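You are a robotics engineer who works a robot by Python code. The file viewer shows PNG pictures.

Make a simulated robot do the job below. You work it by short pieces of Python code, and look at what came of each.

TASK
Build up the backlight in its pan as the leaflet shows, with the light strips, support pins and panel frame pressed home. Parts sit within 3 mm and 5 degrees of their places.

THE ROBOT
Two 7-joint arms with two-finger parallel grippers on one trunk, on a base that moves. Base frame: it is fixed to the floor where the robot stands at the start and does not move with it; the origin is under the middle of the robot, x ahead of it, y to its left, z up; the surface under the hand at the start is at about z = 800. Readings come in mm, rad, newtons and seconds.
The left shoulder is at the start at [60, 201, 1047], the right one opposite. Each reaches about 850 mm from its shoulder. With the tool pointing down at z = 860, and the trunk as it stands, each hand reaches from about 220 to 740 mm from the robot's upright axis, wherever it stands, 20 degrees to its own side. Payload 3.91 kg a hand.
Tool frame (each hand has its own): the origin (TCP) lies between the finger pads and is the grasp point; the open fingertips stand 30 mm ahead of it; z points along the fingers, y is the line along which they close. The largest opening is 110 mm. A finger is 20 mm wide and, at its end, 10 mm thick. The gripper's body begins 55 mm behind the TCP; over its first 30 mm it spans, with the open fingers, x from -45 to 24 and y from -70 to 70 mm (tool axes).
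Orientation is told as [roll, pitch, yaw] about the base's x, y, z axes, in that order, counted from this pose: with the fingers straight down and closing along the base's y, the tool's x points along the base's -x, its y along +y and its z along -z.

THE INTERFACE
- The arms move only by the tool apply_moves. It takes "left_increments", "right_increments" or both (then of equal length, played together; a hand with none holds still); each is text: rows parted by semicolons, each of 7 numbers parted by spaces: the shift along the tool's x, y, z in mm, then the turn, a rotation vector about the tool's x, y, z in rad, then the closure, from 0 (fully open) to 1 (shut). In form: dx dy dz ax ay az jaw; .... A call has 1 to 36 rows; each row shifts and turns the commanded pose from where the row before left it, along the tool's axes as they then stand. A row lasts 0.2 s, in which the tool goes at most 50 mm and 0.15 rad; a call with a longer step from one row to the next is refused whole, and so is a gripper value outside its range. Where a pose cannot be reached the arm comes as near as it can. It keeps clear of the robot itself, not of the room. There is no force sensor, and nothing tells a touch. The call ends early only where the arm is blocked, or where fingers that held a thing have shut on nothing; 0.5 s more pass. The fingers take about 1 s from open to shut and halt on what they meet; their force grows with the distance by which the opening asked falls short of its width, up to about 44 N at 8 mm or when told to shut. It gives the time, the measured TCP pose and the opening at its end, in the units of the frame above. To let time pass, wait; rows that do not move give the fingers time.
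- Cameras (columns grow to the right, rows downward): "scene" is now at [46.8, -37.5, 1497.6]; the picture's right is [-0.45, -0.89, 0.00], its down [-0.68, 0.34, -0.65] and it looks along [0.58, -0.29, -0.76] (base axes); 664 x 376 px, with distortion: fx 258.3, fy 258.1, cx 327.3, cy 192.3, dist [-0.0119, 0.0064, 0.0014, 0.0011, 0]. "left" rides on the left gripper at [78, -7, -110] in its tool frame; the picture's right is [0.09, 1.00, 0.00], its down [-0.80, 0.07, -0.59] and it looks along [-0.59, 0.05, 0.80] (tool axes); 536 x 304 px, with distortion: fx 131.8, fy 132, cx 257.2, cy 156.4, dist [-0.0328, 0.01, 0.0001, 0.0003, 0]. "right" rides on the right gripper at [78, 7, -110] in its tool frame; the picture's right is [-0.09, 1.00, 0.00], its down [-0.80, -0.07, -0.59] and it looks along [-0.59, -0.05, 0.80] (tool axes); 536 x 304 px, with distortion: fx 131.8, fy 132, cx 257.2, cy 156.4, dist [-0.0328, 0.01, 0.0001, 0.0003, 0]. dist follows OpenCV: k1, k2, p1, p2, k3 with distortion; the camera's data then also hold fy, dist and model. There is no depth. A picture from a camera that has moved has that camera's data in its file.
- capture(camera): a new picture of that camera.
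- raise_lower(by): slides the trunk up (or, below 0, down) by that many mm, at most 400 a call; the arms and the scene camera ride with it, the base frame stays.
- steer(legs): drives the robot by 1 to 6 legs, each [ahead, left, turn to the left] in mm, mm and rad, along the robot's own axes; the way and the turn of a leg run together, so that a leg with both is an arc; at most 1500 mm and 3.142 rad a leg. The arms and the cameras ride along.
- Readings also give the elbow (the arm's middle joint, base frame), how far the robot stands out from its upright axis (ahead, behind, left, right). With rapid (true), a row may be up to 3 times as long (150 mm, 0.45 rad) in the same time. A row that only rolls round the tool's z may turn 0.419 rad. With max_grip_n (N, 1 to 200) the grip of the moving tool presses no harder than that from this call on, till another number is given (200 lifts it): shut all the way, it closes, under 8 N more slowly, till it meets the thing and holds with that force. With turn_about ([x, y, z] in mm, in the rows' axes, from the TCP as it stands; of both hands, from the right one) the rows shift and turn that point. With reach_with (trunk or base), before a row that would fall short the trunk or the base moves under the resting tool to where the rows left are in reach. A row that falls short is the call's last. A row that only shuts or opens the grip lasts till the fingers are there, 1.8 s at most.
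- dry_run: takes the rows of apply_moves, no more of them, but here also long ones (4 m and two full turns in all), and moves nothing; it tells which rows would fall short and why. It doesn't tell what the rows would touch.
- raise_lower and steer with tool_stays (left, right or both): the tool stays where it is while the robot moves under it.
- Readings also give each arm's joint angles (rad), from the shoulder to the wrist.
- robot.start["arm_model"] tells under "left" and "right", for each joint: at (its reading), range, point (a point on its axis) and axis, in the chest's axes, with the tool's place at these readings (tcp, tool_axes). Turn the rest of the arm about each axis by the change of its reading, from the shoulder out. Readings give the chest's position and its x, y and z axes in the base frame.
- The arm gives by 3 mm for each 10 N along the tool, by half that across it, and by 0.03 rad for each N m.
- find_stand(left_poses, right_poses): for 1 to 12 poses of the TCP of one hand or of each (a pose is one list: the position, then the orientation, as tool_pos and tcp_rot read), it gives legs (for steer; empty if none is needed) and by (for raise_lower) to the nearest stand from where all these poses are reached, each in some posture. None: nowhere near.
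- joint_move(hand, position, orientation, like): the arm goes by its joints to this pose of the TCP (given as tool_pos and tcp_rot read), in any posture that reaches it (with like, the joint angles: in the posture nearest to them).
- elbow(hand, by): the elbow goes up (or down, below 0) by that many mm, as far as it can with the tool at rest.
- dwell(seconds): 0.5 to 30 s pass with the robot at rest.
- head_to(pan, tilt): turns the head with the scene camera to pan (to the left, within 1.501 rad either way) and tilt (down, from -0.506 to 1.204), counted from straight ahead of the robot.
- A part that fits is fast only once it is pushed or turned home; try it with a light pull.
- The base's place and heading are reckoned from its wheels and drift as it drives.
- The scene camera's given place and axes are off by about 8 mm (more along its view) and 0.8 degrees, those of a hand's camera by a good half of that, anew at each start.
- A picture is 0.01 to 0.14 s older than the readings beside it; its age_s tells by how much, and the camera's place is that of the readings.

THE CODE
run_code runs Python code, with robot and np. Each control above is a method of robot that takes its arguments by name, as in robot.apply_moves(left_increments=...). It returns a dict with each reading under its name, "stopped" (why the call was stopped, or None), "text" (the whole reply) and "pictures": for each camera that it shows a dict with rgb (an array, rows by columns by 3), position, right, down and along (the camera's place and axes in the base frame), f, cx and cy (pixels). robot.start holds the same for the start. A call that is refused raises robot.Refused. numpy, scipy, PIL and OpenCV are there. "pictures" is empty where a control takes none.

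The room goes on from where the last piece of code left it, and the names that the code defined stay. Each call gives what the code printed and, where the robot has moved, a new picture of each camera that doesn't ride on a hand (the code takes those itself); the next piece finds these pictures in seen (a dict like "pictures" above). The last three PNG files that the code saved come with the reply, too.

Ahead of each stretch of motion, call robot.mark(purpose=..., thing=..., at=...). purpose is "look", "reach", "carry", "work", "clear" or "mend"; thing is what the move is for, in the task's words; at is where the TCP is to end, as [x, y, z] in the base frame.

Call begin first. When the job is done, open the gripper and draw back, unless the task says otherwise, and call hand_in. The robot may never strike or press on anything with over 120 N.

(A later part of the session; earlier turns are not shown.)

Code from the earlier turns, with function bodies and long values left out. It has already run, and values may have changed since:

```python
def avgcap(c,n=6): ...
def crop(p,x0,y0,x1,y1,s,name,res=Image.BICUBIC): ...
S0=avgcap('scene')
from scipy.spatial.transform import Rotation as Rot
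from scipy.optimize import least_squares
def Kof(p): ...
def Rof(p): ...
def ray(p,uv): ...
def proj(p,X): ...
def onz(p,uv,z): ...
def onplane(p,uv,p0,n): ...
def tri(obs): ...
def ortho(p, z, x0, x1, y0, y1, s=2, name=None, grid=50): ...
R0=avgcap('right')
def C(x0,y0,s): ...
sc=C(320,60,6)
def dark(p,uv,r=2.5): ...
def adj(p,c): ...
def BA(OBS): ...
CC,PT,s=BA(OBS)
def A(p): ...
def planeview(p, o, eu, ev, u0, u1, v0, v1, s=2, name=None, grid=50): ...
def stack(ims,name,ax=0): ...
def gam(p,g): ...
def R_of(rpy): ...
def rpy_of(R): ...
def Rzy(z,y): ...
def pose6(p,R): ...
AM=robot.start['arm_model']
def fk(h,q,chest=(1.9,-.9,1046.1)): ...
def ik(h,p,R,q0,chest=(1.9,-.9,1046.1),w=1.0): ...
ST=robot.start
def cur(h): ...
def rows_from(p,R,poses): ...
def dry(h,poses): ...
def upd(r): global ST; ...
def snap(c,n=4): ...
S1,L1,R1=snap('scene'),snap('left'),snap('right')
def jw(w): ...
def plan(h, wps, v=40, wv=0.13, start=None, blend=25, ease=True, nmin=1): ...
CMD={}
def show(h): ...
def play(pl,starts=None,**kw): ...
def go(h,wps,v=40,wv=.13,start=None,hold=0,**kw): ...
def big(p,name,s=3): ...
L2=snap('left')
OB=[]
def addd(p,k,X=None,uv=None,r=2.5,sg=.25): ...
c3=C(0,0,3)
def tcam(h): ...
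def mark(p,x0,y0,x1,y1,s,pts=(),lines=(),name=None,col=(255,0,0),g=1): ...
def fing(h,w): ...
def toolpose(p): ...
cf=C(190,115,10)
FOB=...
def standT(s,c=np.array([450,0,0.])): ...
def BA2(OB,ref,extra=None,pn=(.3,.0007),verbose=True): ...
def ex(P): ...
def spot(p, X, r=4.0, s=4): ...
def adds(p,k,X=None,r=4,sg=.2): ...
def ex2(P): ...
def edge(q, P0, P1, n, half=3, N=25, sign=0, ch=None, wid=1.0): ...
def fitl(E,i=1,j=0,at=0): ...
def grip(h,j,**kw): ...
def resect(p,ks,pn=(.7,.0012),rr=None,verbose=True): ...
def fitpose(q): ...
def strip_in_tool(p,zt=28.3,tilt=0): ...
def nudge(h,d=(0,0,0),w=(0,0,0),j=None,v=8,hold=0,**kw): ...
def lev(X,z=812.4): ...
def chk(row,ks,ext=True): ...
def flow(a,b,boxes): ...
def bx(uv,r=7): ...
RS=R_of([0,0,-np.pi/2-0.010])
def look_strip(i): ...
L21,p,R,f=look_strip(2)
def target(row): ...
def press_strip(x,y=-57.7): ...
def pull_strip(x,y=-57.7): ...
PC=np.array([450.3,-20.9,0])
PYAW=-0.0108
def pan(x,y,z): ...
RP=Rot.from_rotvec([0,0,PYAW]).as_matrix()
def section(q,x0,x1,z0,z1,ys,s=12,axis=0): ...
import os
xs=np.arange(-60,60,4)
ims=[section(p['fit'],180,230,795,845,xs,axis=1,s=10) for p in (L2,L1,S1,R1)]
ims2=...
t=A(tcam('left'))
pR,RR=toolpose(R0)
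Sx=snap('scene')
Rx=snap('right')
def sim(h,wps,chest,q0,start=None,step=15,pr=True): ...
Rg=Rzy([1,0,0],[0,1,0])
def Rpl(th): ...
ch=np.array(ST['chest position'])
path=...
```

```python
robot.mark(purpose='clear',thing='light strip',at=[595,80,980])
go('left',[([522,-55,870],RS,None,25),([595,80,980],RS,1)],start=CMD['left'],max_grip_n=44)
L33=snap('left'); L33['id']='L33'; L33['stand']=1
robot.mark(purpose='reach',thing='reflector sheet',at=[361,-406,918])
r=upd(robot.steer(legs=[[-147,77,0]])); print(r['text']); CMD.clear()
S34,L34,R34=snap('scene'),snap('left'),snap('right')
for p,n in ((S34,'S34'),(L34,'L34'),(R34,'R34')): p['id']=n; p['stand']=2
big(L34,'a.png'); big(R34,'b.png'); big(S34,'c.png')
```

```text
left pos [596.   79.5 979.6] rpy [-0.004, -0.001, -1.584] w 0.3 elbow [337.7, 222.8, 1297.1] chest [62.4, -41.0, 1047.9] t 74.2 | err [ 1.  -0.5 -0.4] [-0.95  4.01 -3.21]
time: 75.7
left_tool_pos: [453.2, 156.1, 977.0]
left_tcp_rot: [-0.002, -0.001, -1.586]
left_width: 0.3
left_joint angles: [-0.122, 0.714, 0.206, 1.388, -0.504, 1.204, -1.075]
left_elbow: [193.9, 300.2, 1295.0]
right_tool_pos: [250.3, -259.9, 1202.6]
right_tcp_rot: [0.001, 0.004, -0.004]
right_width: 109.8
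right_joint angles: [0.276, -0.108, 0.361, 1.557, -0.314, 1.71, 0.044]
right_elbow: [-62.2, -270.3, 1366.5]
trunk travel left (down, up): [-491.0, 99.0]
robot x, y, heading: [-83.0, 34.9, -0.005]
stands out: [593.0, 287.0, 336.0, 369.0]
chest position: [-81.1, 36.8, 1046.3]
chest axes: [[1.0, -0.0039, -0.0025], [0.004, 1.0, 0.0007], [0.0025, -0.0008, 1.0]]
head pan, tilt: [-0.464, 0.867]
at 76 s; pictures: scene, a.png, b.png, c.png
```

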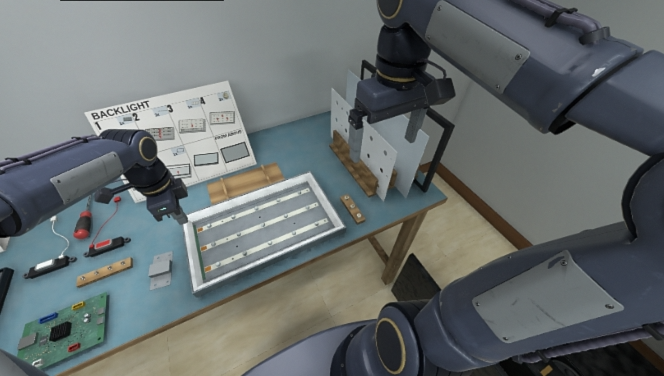

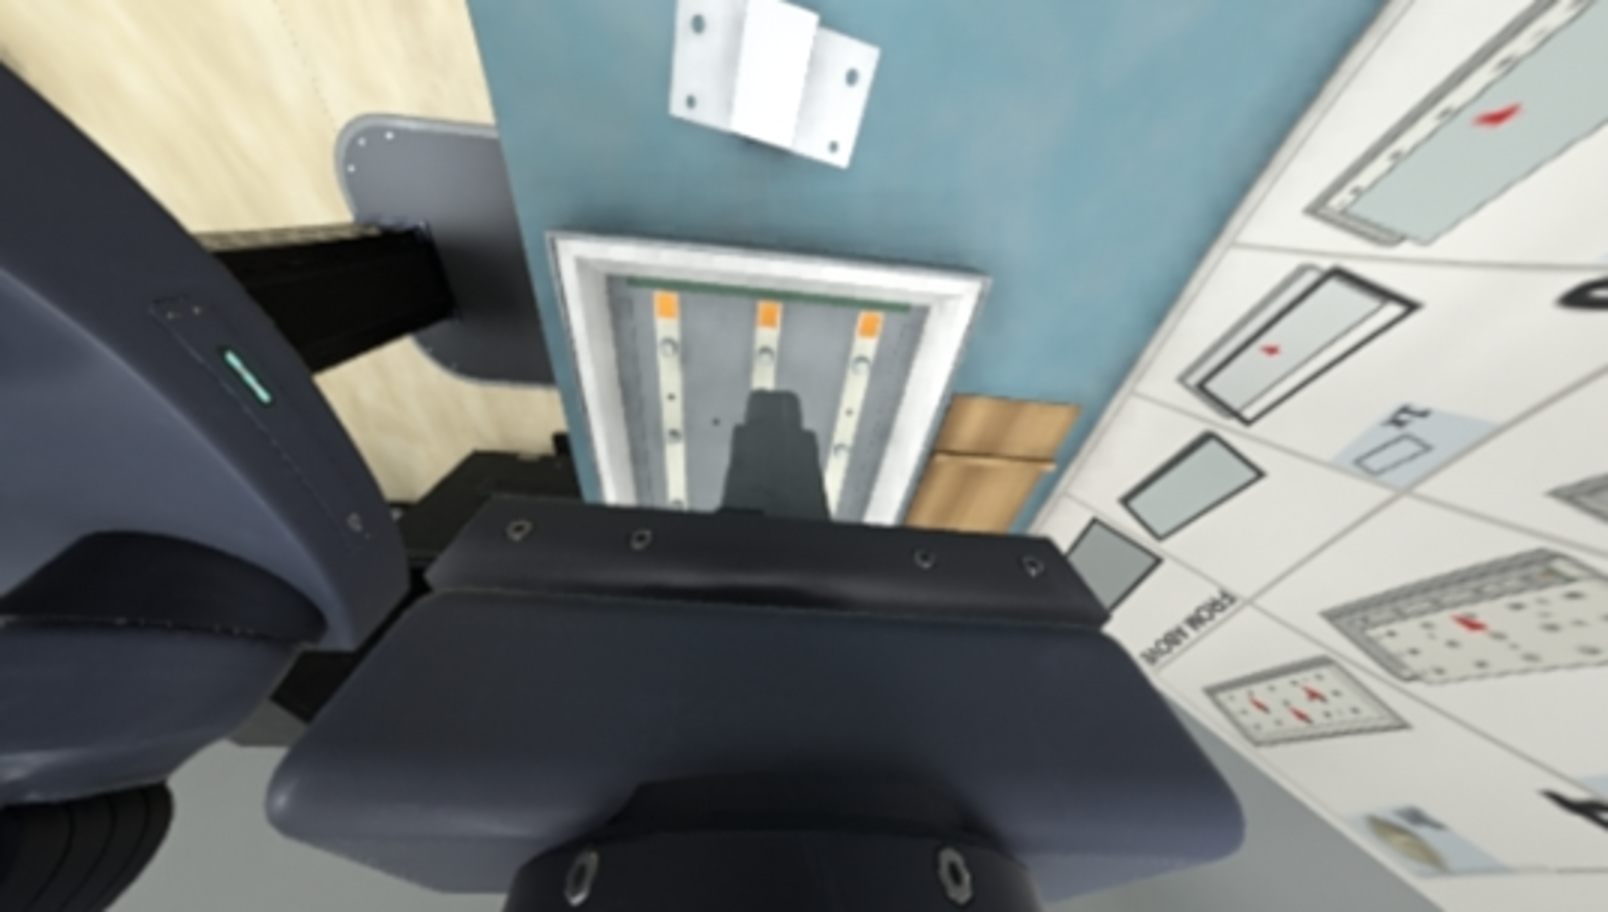

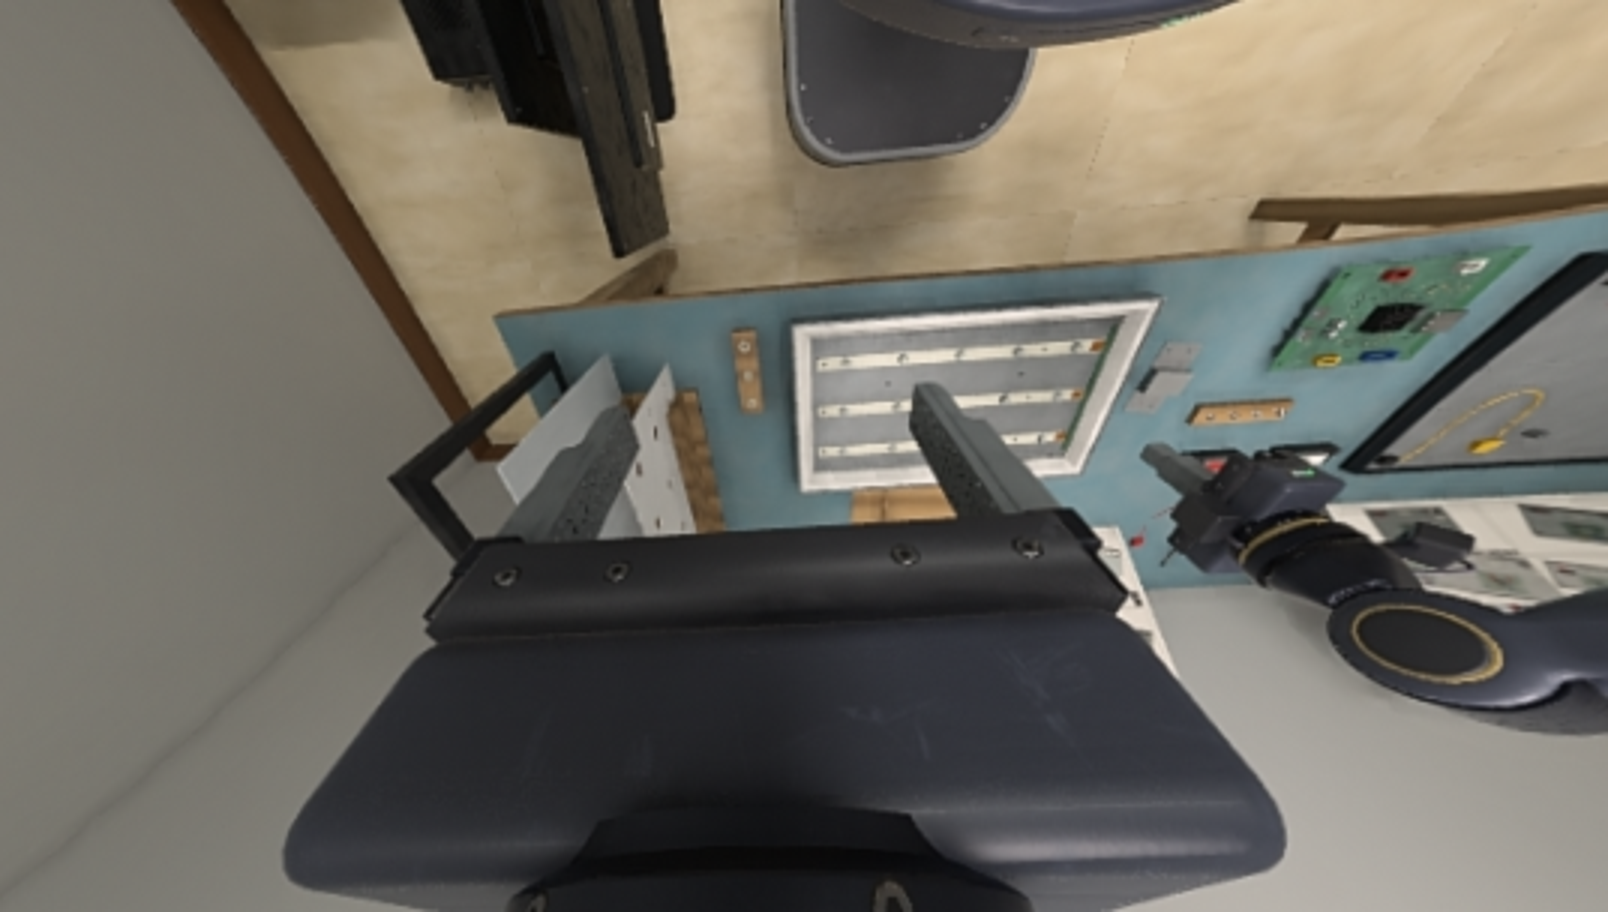

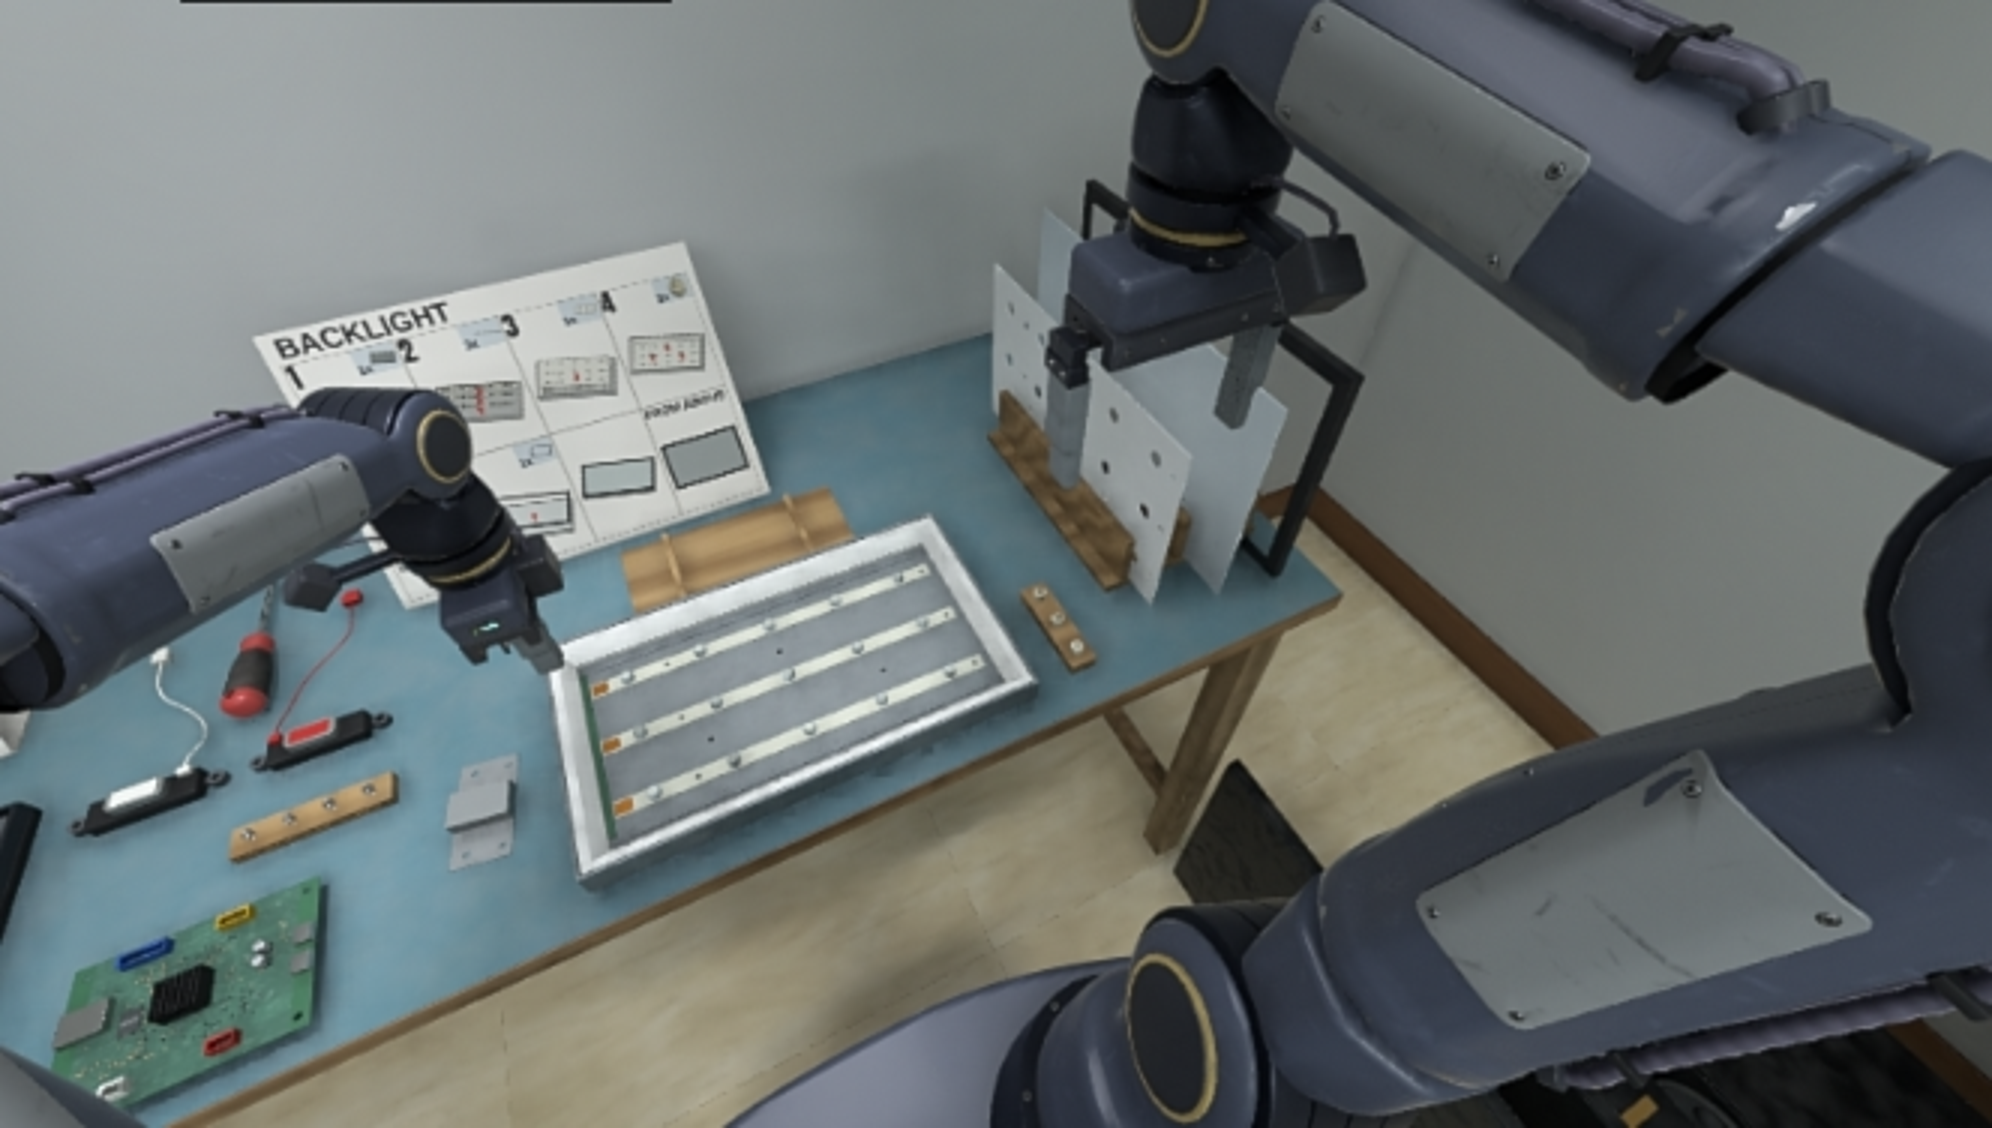

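```python
for k in ('P1','P2','P3','A1','A2','A3','B1','B2','B3'): adds(S34,k,r=5.5,sg=.2 if k[0]=='P' else .45)
for k in ('P1','P3','B1','B2','B3'): adds(R34,k,r=6.5 if k[0]=='P' else 5,sg=.2 if k[0]=='P' else .4)
for k in ('P1','A1','A3'): adds(L34,k,r=5,sg=.2 if k[0]=='P' else .4)
for k in ('P1','P2','A1','A2','A3'): adds(L33,k,r=5,sg=.2 if k[0]=='P' else .5)
stack([mark(R34,190,115,340,180,10,lines=fing('right',109.8),g=.7),mark(R1,190,115,340,180,10,lines=fing('right',109.8),g=.7)],'a.png')
crop(gam(S34,.8),320,50,470,215,8,'b.png')
```

```text
S34 P1 [236.56 245.97] [414.58  68.36 807.91]
S34 P2 [259.3  216.82] [484.13 -22.03 807.86]
S34 P3 [293.96 222.94] [ 412.8  -111.42  807.88]
S34 A1 [221.92 220.97] [521.21  87.45 809.08]
S34 A2 [226.79 238.66] [451.03  88.18 809.08]
S34 A3 [232.28 258.3 ] [380.9   88.72 809.08]
S34 B1 [306.62 189.98] [ 517.53 -201.09  809.09]
S34 B2 [314.95 204.38] [ 448.1  -200.15  809.09]
S34 B3 [324.33 220.37] [ 377.86 -199.59  809.05]
R34 P1 [339.86 124.14] [412.22  67.11 807.91]
R34 P3 [295.51 127.37] [ 410.84 -113.47  807.88]
R34 B1 [274.12 150.04] [ 513.99 -203.26  809.09]
R34 B2 [274.1  136.97] [ 446.62 -202.28  809.09]
R34 B3 [274.24 121.04] [ 375.44 -200.52  809.05]
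L34 P1 [238.21 140.18] [414.52  69.67 807.91]
L34 A1 [282.59 137.  ] [520.3   87.95 809.08]
L34 A3 [223.29 131.85] [379.87  89.66 809.08]
L33 P1 [170.65 102.72] [415.09  69.   807.91]
L33 P2 [209.27 142.55] [483.88 -21.2  807.86]
L33 A1 [220.36  97.28] [519.99  87.73 809.08]
L33 A2 [185.14  94.2 ] [449.94  88.27 809.08]
L33 A3 [149.35  90.94] [379.69  89.17 809.08]
at 76 s; pictures: a.png, b.png
```

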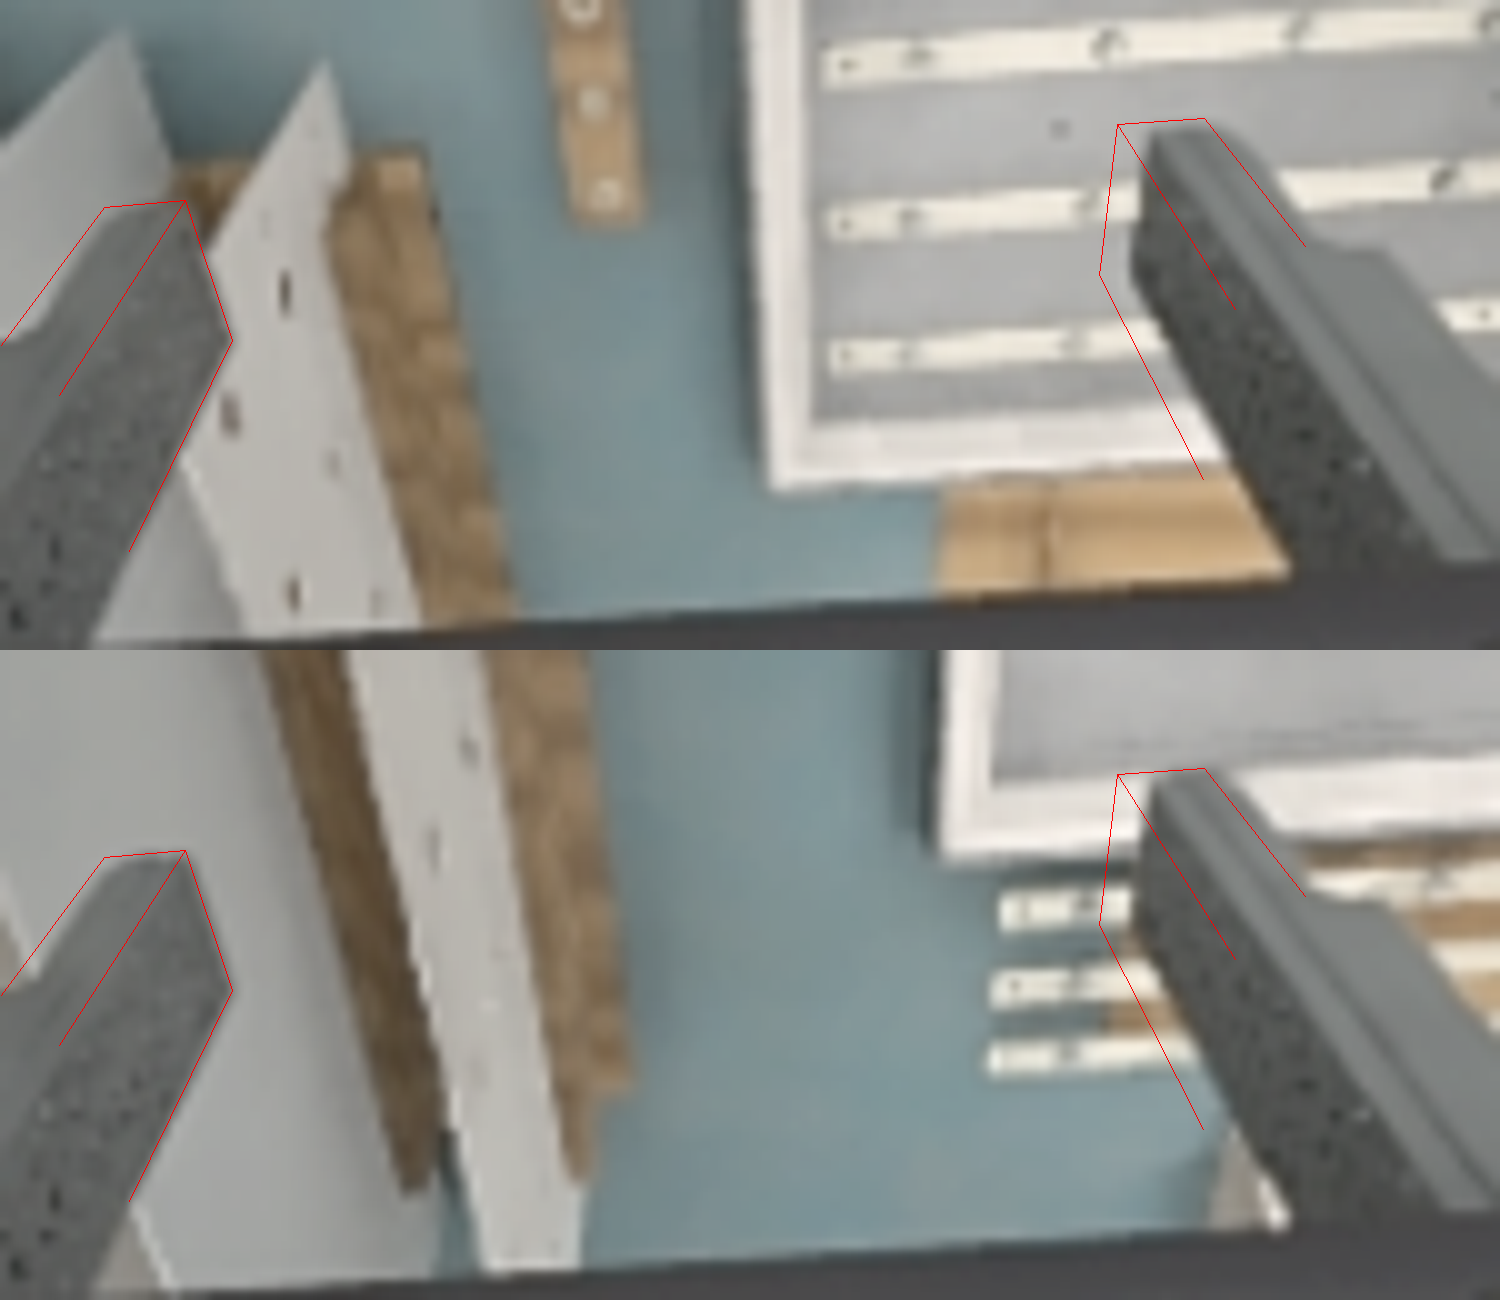

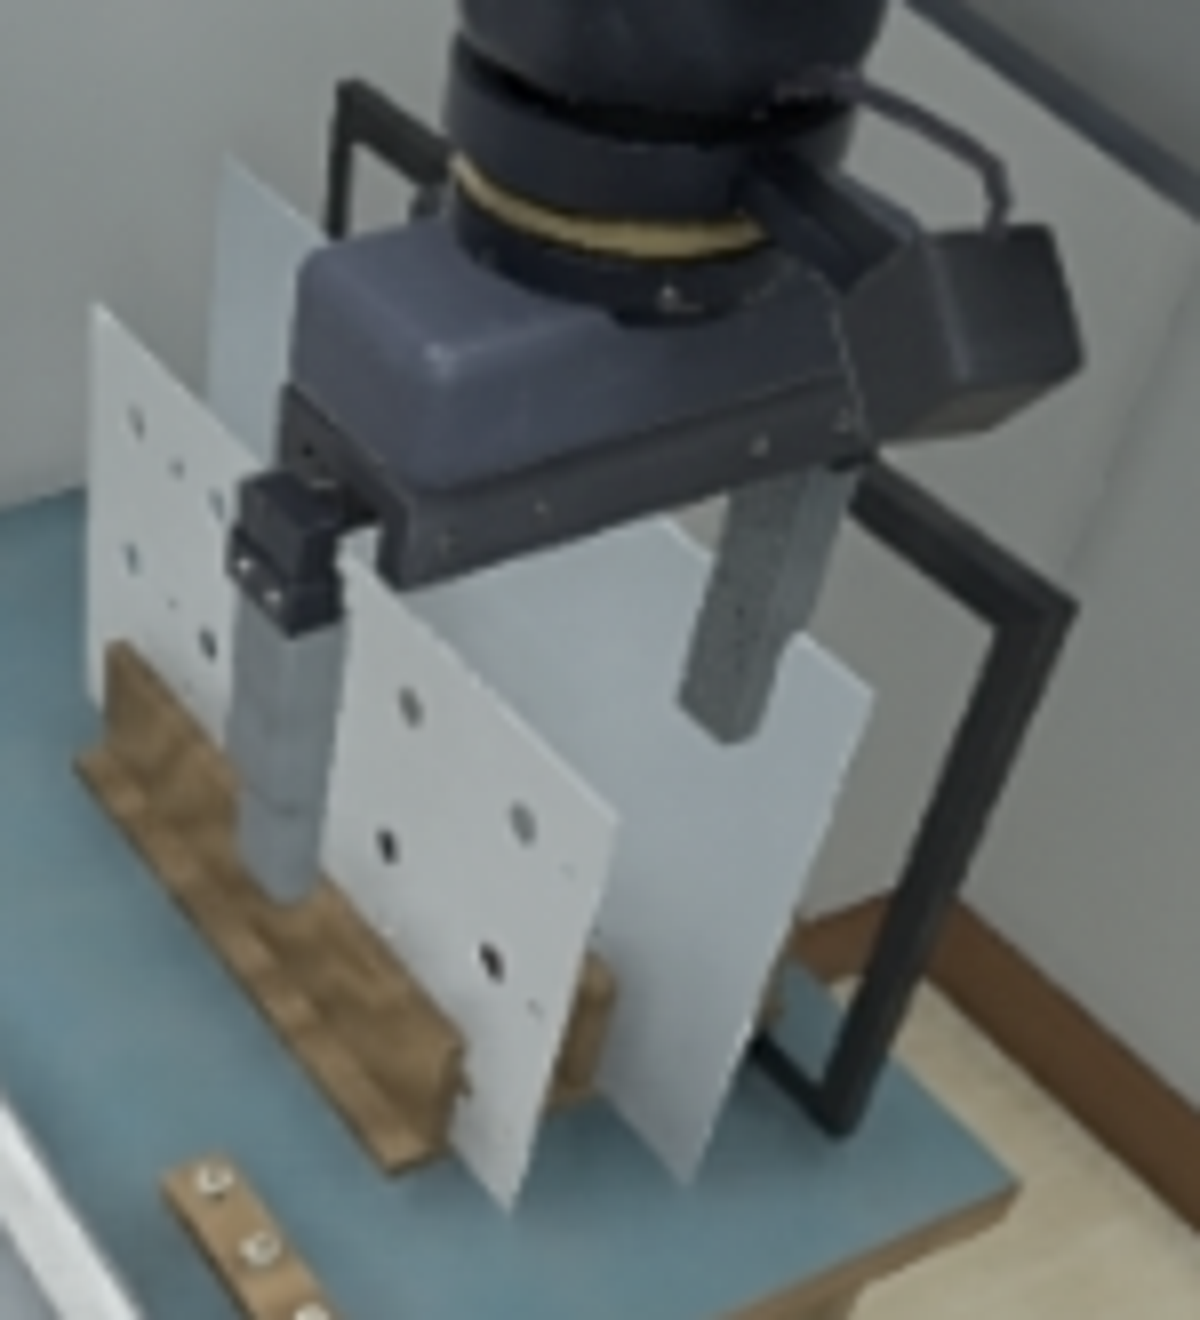

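```python
FOB+=[('right',[10,-60,30],cf(146,207)),('right',[10,60,30],cf(1186,122)),('right',[-9.6,-55.2,29.6],cf(230,340)),('right',[-9.6,55.2,29.6],cf(1130,274))]
s4=C(320,50,8); s1=C(320,80,7); r1=C(110,50,8)
Sx['id']='Sx';Sx['stand']=1;Rx['id']='Rx';Rx['stand']=1
for k in ('P1','P3'): adds(Sx,k,r=5.5)
adds(Rx,'P3',r=6.5)
for k,uv in dict(refNB=(512,1218),refNT=(619,812),refFT=(95,298),difNB=(687,1190),difNT=(876,690),difFT=(228,148),frNT=(1080,604),tabNR=(1022,1187)).items(): OB.append((S34,k,s4(*uv),.6))
for k,uv in dict(refNB=(489,1166),refNT=(618,838),refFT=(80,228),difNB=(667,1127),difNT=(884,721),difFT=(207,85),frNT=(1094,630),tabNR=(998,1121)).items(): OB.append((Sx,k,s1(*uv),.6))
for k,uv in dict(refNB=(1002,217),refNT=(876,317),difNB=(812,176),difNT=(457,279),frNT=(45,277),tabNR=(443,60)).items(): OB.append((Rx,k,r1(*uv),.5))
for k,uv in dict(refNB=(325,60),difNB=(129,27)).items(): OB.append((R34,k,cf(*uv),.5))
SD=BA2(OB,2,ex2,pn=(.55,.001))
for k in SD: print(k,PT[k],SD[k])
```

```text
Sx P1 [220.43 303.79] [415.94  69.14 807.91]
Sx P3 [287.43 273.31] [ 414.4  -110.61  807.88]
Rx P3 [321.07  87.89] [ 415.64 -108.77  807.88]
scene [ 1.07  3.87 16.38] [-0.24 -0.21  0.09] +- [1.98 2.3  1.06] [0.17 0.15 0.1 ]
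left [-0.02  3.49  1.65] [ 0.26  0.41 -0.46] +- [0.33 0.51 0.76] [0.08 0.08 0.09]
right [0.5  0.91 2.41] [-0.07  0.34  0.04] +- [0.45 0.64 0.66] [0.13 0.1  0.11]
cost 50.88581761984102 stands [0, 1] [[-1.77 -0.79 -1.06]
 [-1.92 -0.66 -0.81]]
S0 [ 0.07 -0.15 -0.07  0.38  0.09 -0.04] rms 0.22 worst panNL 0.75
R0 [ 0.11  0.15 -0.02 -0.23 -0.06  0.14] rms 0.25 worst difNB 0.85
L0 [-0.02 -0.09 -0.22  0.46 -0.3   0.11] rms 0.23 worst panNL 0.94
S1 [-0.01  0.06 -0.06 -0.14 -0.07 -0.11] rms 0.08 worst H2 0.17
L1 [-0.04  0.07 -0.08  0.15 -0.17 -0.09] rms 0.12 worst P2 0.24
R1 [ 0.25 -0.01  0.08 -0.05  0.17  0.09] rms 0.1 worst A1 0.19
L2 [ 0.69 -0.08  0.13  0.02  0.53  0.34] rms 0.08 worst P1 0.21
L3 [-0.25  0.06  0.41 -0.27  0.47 -0.84] rms 0.13 worst A1 0.42
L4 [-0.2   0.23  0.26 -0.64 -0.16 -0.41] rms 0.09 worst A1 0.24
L8 [-1.41 -0.22  0.49  0.06 -0.31 -0.46] rms 0.22 worst A2 0.44
L7 [ 0.65 -0.01 -0.53  0.39 -0.24  0.81] rms 0.06 worst P1 0.11
L6 [ 0.1  -0.22 -0.27  0.32  0.26  0.1 ] rms 0.05 worst P3 0.07
R8 [-0.01 -0.2  -0.15  0.45  0.07 -0.1 ] rms 0.11 worst P2 0.22
S8 [-0.02 -0.03 -0.03  0.11 -0.04  0.03] rms 0.08 worst B1 0.19
S34 [ 0.06  0.12  0.11 -0.25  0.13 -0.11] rms 0.16 worst refNT 0.43
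R34 [ 0.57  0.46 -0.01 -0.85  0.88  0.57] rms 0.18 worst B1 0.32
L34 [-0.23  0.4   0.08 -0.41 -0.24 -0.09] rms 0.11 worst A1 0.24
L33 [ 0.78 -0.18  0.04  0.1   0.58  0.31] rms 0.17 worst A3 0.25
Sx [-0.1   0.05  0.1  -0.15 -0.16  0.25] rms 0.25 worst difNB 0.86
Rx [-0.58 -0.33 -0.3   0.61 -0.63 -0.66] rms 0.13 worst tabNR 0.19
A1 [519.72  87.38 808.37] [0.68 0.8  0.86]
A2 [449.74  88.16 808.38] [0.67 0.74 0.86]
A3 [379.76  88.94 808.37] [0.67 0.73 0.86]
B1 [ 516.96 -200.68  808.37] [0.92 0.89 0.86]
B2 [ 447.01 -199.9   808.37] [0.91 0.83 0.86]
B3 [ 377.09 -199.11  808.34] [0.91 0.83 0.86]
G1 [ 613.49 -200.17  811.75] [1.57 1.33 1.02]
G2 [ 653.76 -201.14  811.75] [1.41 1.24 1.02]
G3 [ 693.98 -201.23  811.75] [1.48 1.31 1.02]
H1 [616.81  86.68 811.75] [0.72 0.9  1.01]
H2 [656.87  86.34 811.75] [0.74 0.95 1.01]
H3 [696.9   85.92 811.76] [0.79 1.02 1.01]
P1 [414.36  68.55 807.07] [0.66 0.73 0.84]
P2 [483.39 -22.09 807.03] [0.69 0.77 0.84]
P3 [ 412.51 -111.25  807.05] [0.78 0.76 0.84]
con1 [616.43 154.38 812.21] [5.   3.28 6.06]
con2 [657.07 154.34 811.72] [3.05 1.88 3.52]
con3 [696.27 154.01 812.75] [3.42 1.98 3.69]
difFT [ 761.01 -484.95 1067.02] [25.47 15.68 15.09]
difNB [ 332.61 -476.77  813.92] [1.95 2.53 4.61]
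difNT [ 334.9  -482.42 1064.1 ] [1.6  2.46 2.94]
end1 [ 613.55 -211.89  811.49] [2.45 2.34 2.86]
end2 [ 653.73 -212.47  810.64] [2.76 2.47 3.05]
end3 [ 693.42 -212.64  811.36] [3.09 2.6  3.22]
frNB [ 324.55 -548.43  812.72] [ 3.68  7.31 10.99]
frNT [ 325.4  -553.19 1080.83] [1.67 3.22 2.86]
panFL [581.94 195.78 829.22] [2.6  1.92 3.47]
panFR [ 576.77 -241.39  830.44] [2.17 2.37 2.55]
panNL [319.94 198.54 827.26] [1.38 1.53 2.45]
panNR [ 313.95 -240.29  835.2 ] [2.76 2.18 7.07]
pin1 [ 340.35 -299.77  821.12] [2.86 2.41 7.4 ]
pin2 [ 379.92 -300.43  821.06] [3.57 2.58 8.09]
pin3 [ 421.75 -301.66  819.  ] [1.54 2.15 1.97]
refFB [ 740.68 -404.78  812.1 ] [4.05 4.65 3.69]
refFT [ 762.16 -421.22 1012.08] [23.77 12.52 15.88]
refNB [ 354.31 -403.98  811.23] [1.93 1.91 4.16]
refNT [ 355.84 -406.92 1025.13] [1.59 1.71 2.92]
tabNR [ 280.04 -618.68  793.03] [2.06 3.76 4.83]
at 76 s; pictures: none, as the robot has not moved
```

```python
def setpan():
    global PC,PYAW,RP
    d=PT['P1']-PT['P3']; e=PT['A2']-PT['B2']; PYAW=float(-(d[0]+e[0])/(d[1]+e[1]))-.0005
    RP=Rot.from_rotvec([0,0,PYAW]).as_matrix(); PC=((PT['P1']+PT['P3'])/2+PT['P2'])/2; PC[2]=0; print(PC,PYAW)
setpan()
Rg=Rzy([1,-.008,0],[0,1,.012])
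w=[([280,-400,975],Rg,jw(30)),([305,-405.5,918],Rg,jw(30),25)]
r=dry('right',[x[:3] for x in w])
if 'every row' in r['text']:
    r=go('right',w,hold=1); print(r['text'])
R35=snap('right'); big(R35,'a.png'); S35=snap('scene'); crop(S35,320,50,520,260,5,'b.png')
```

```text
[448.41 -21.72   0.  ] -0.01028894176653597
every row is in reach
right pos [ 304.7 -402.9  919.4] rpy [1.812, -1.558, -1.82] w 30.0 elbow [-205.3, -450.3, 987.3] chest [-83.4, 34.9, 1046.5] t 80.2 | err [-0.3  2.6  1.4] [ 0.4  -3.06 -0.02]
time: 80.2
left_tool_pos: [451.6, 156.3, 979.0]
left_tcp_rot: [0.0, -0.001, -1.586]
left_width: 0.3
left_joint angles: [-0.124, 0.712, 0.206, 1.386, -0.504, 1.208, -1.075]
left_elbow: [194.4, 299.8, 1295.6]
right_tool_pos: [304.7, -402.9, 919.4]
right_tcp_rot: [1.812, -1.558, -1.82]
right_width: 30.0
right_joint angles: [-1.016, -1.449, -1.798, 2.206, -1.328, -0.271, -0.607]
right_elbow: [-205.3, -450.3, 987.3]
right joints allow a turn about the tool's z of: [3.665, -2.618]
trunk travel left (down, up): [-491.0, 99.0]
robot x, y, heading: [-83.1, 34.9, -0.005]
stands out: [591.0, 287.0, 336.0, 557.0]
chest position: [-83.4, 34.9, 1046.5]
chest axes: [[1.0, -0.0039, -0.0012], [0.0039, 1.0, 0.0009], [0.0012, -0.0009, 1.0]]
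head pan, tilt: [-0.464, 0.867]
at 80 s; pictures: scene, a.png, b.png
```

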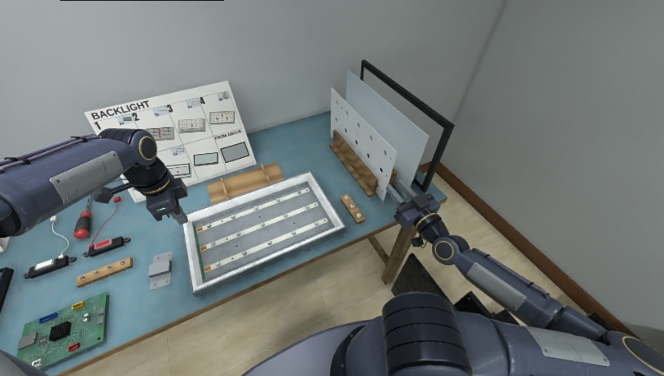

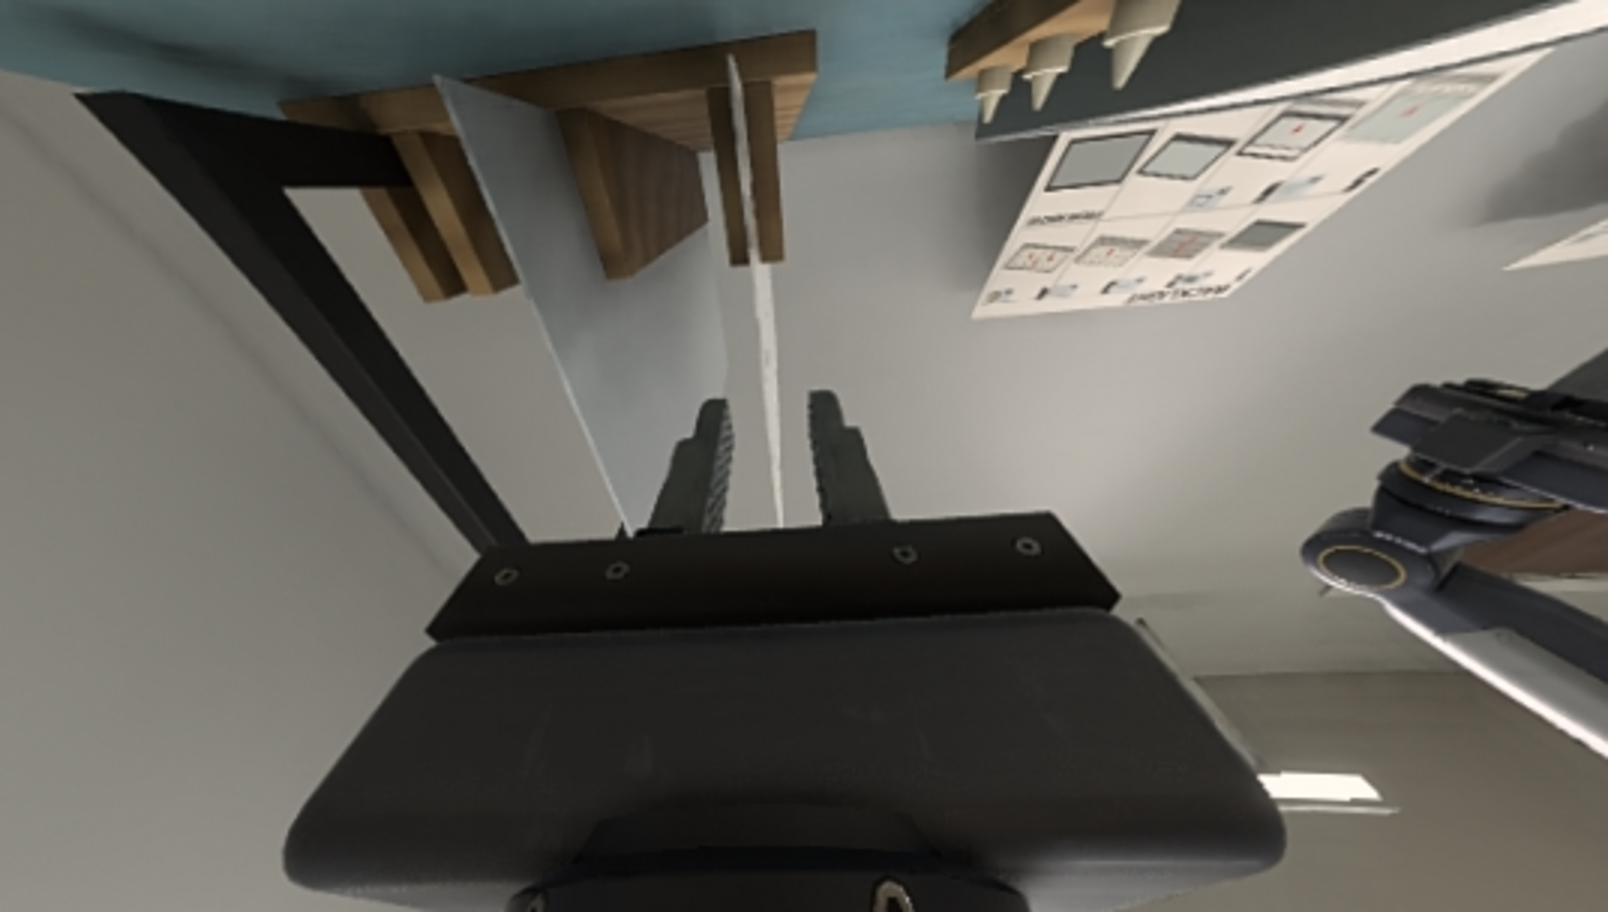

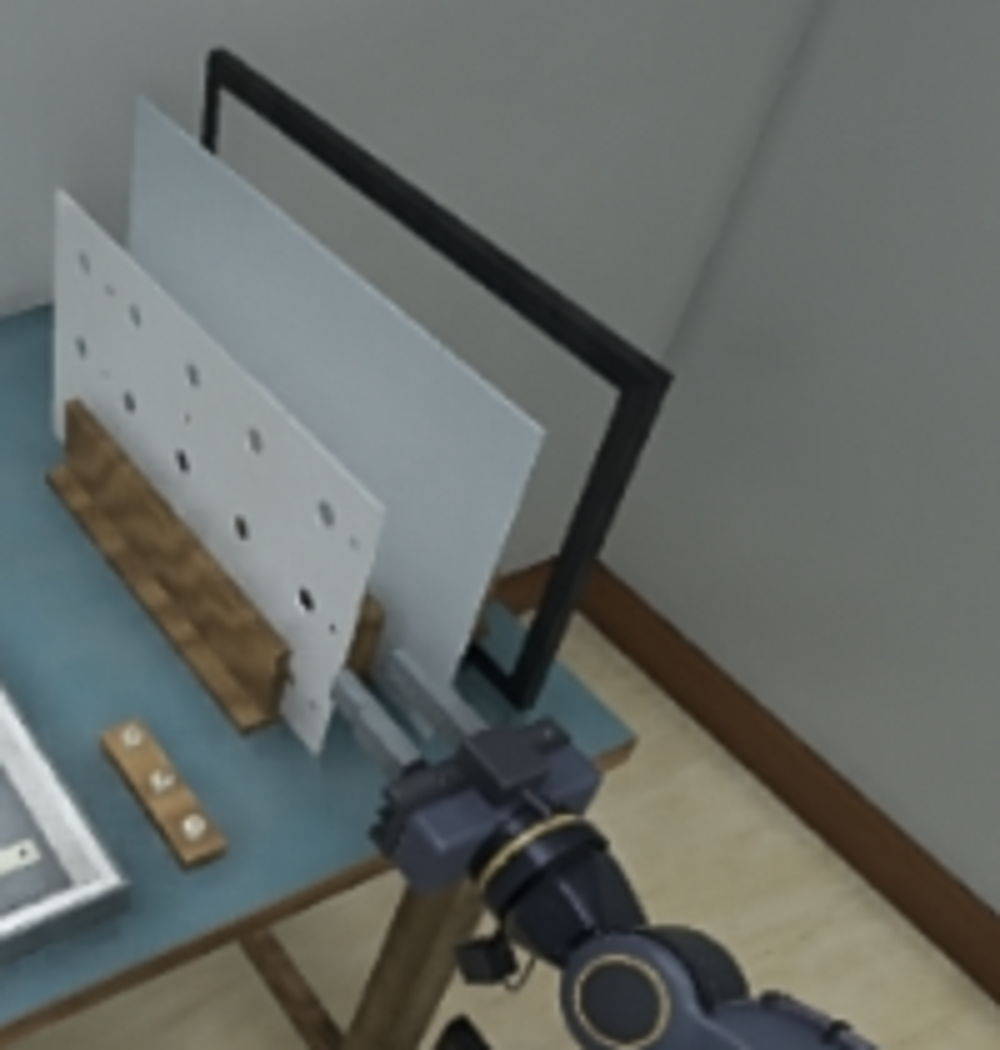

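```python
R35['id']='R35';R35['stand']=2;S35['id']='S35';S35['stand']=2
q=A(R35)
a=planeview(q,[355,0,0],[0,-1,0],[0,0,1],385,425,795,1000,6,grid=10)
b=planeview(q,[333,0,0],[0,-1,0],[0,0,1],460,500,795,1000,6,grid=10)
c=planeview(gam(q,.5),[325,0,0],[0,-1,0],[0,0,1],505,570,795,1000,6,grid=10)
d=planeview(q,[379,0,0],[0,-1,0],[0,0,1],280,320,795,845,12,grid=5)
stack([a,b,c,d],'a.png',1)
print('far edge',onplane(q,c3(766,350),[742,0,0],[1,0,0]),onplane(q,c3(777,350),[742,0,0],[1,0,0]))
def ik(h,p,R,q0,chest=(1.9,-.9,1046.1),w=1.0):
    lo,hi=np.array(AM[h]['range']).T; q0=np.clip(q0,lo+.016,hi-.016)
    def f(q):
        a,b,_=fk(h,q,chest)
        return np.r_[a-p,300*Rot.from_matrix(b@R.T).as_rotvec(),w*(q-q0)]
    s=least_squares(f,q0,bounds=(lo+.015,hi-.015))
    return s.x,np.linalg.norm(s.fun[:6])
Ln=388; E=lambda a: pan(0,194-Ln*np.cos(a),811+Ln*np.sin(a))
def tcpE(Ept,th,d,w): R=Rpl(th); return Ept+R@[0,w/2,d-30]
path=[([365,-405.5,918],Rg,1),([365,-405.5,1000],Rg,1),([380,-350,1010],Rg,1),(tcpE(E(.33),.33,40,0)+[0,0,50],Rpl(.33),1),(tcpE(E(.33),.33,40,0),Rpl(.33),1),(tcpE(E(.2),.6,40,80),Rpl(.6),1),(tcpE(E(.13),1.05,40,80),Rpl(1.05),1),(tcpE(E(.045),1.05,0,80),Rpl(1.05),1)]
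sim('right',path,np.array(ST['chest position']),ST['right_joint angles']); dry('right',path)
```

```text
far edge [ 742.   -426.11 1039.98] [ 742.   -410.68 1041.52]
[ 365. -406.  918.] [-1.25 -1.36 -1.87  2.09 -1.08 -0.4  -0.75] err 0.0 dq 0.07 margin 0.04 elbow [-128. -486. 1005.]
[ 365. -406. 1000.] [-1.23 -1.1  -1.73  2.17 -0.84 -0.42 -0.71] err 0.0 dq 0.05 margin 0.15 elbow [-126. -486. 1094.]
[ 380. -350. 1010.] [-1.39 -0.96 -1.83  2.28 -0.61 -0.65 -0.84] err 0.0 dq 0.06 margin 0.37 elbow [ -74. -489. 1134.]
[ 447. -185.  983.] [-2.18 -1.09 -2.02  1.31 -0.05  1.28 -0.1 ] err 0.0 dq 0.07 margin 0.07 elbow [ 147. -451. 1108.]
[ 447. -185.  933.] [-2.17 -1.18 -2.07  1.3  -0.09  1.25 -0.17] err 0.0 dq 0.02 margin 0.07 elbow [ 152. -453. 1080.]
[ 447. -177.  915.] [-2.24 -1.09 -2.12  1.37 -0.27  1.15 -0.05] err 0.0 dq 0.08 margin 0.02 elbow [ 160. -442. 1115.]
[ 447. -173.  873.] [-2.24 -1.35 -1.7   1.47 -1.19  1.37  0.53] err 0.1 dq 0.16 margin 0.02 elbow [ 179. -435. 1026.]
[ 447. -196.  874.] [-2.2  -1.34 -1.69  1.44 -1.18  1.4   0.47] err 0.0 dq 0.03 margin 0.03 elbow [ 170. -442. 1027.]
every row is in reach
at 80 s; pictures: scene, a.png
```

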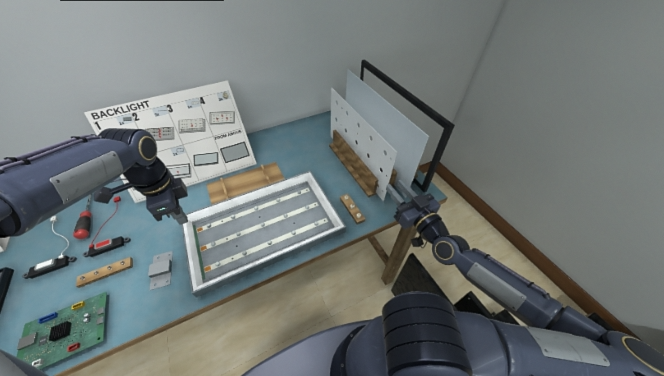

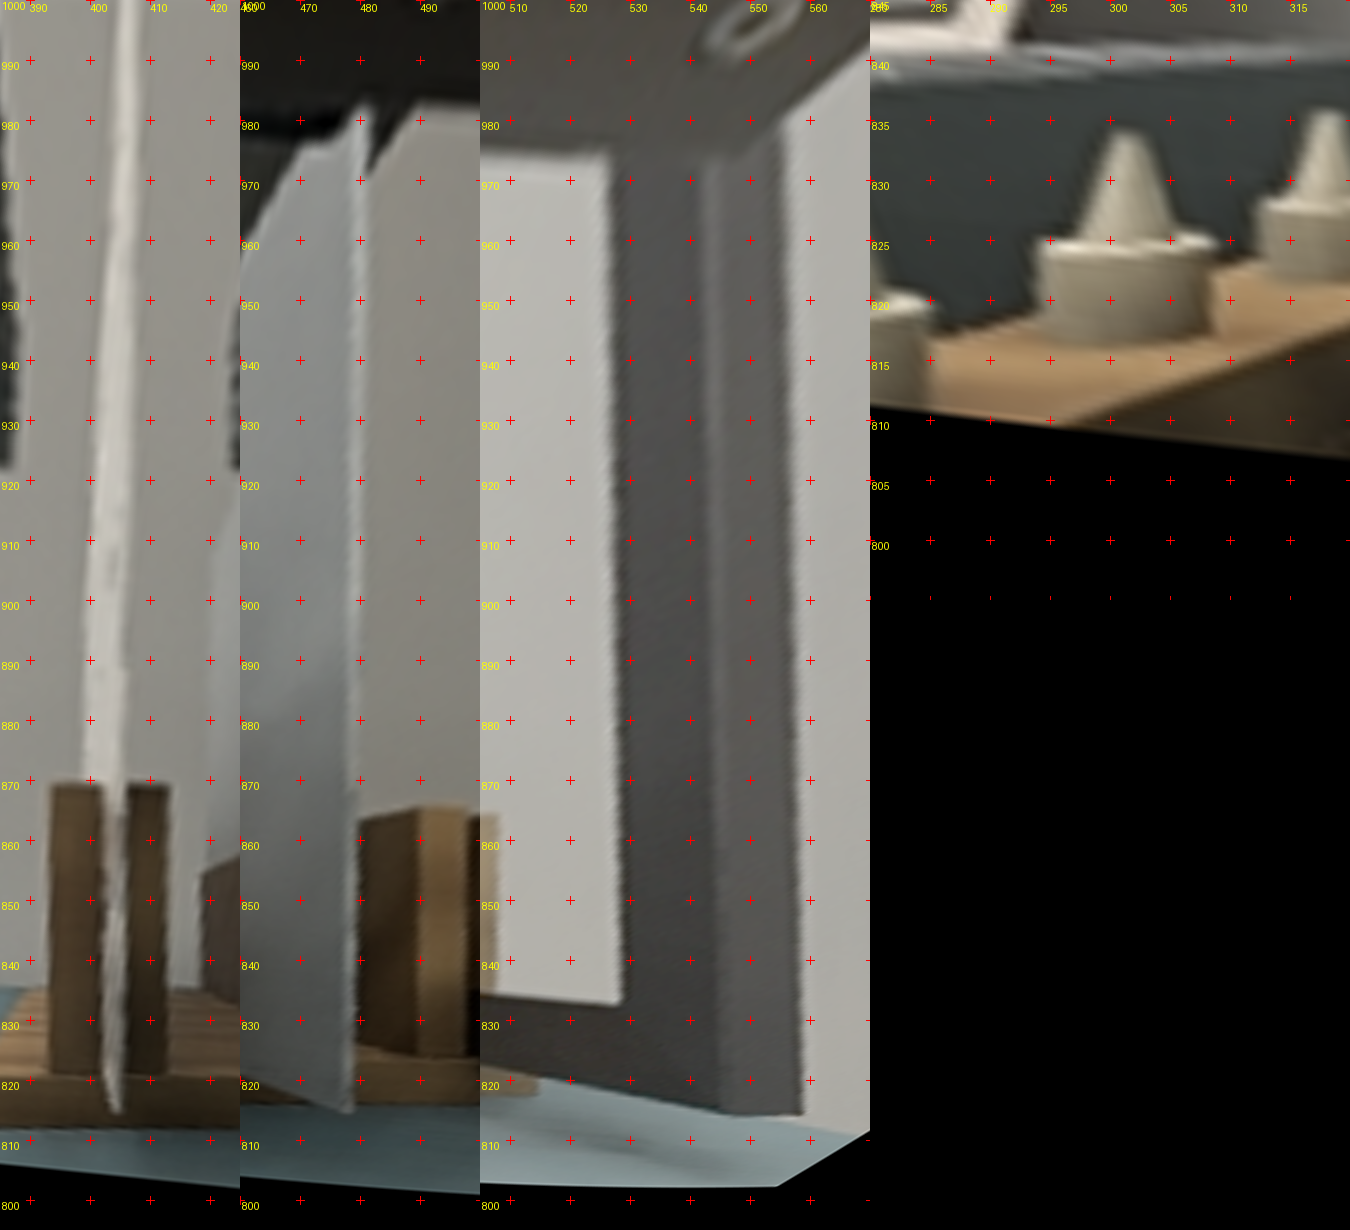

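```python
print(toolpose(R35)[0])
go('right',[([365,-406.3,920],Rg,jw(20))],start=CMD['right'],v=18,hold=1)
R36=snap('right'); print(toolpose(R36)[0]); S36=snap('scene')
t=A(tcam('right')); t['rgb']=R36['rgb']
stack([mark(R36,200,0,320,185,6,lines=fing('right',ST['right_width'])),planeview(t,[0,0,-10],[0,-1,0],[-1,0,0],-25,25,-110,20,8,grid=10)],'a.png',1)
```

```text
[ 303.55 -403.96  920.71]
right pos [ 363.4 -404.4  923.4] rpy [1.352, -1.561, -1.36] w 21.5 elbow [-114.1, -489.4, 1051.1] chest [-83.1, 34.8, 1046.9] t 81.9 | err [-1.6  1.9  3.4] [-2.42  2.15  0.01]
[ 362.45 -404.37  922.52]
at 82 s; pictures: scene, a.png
```

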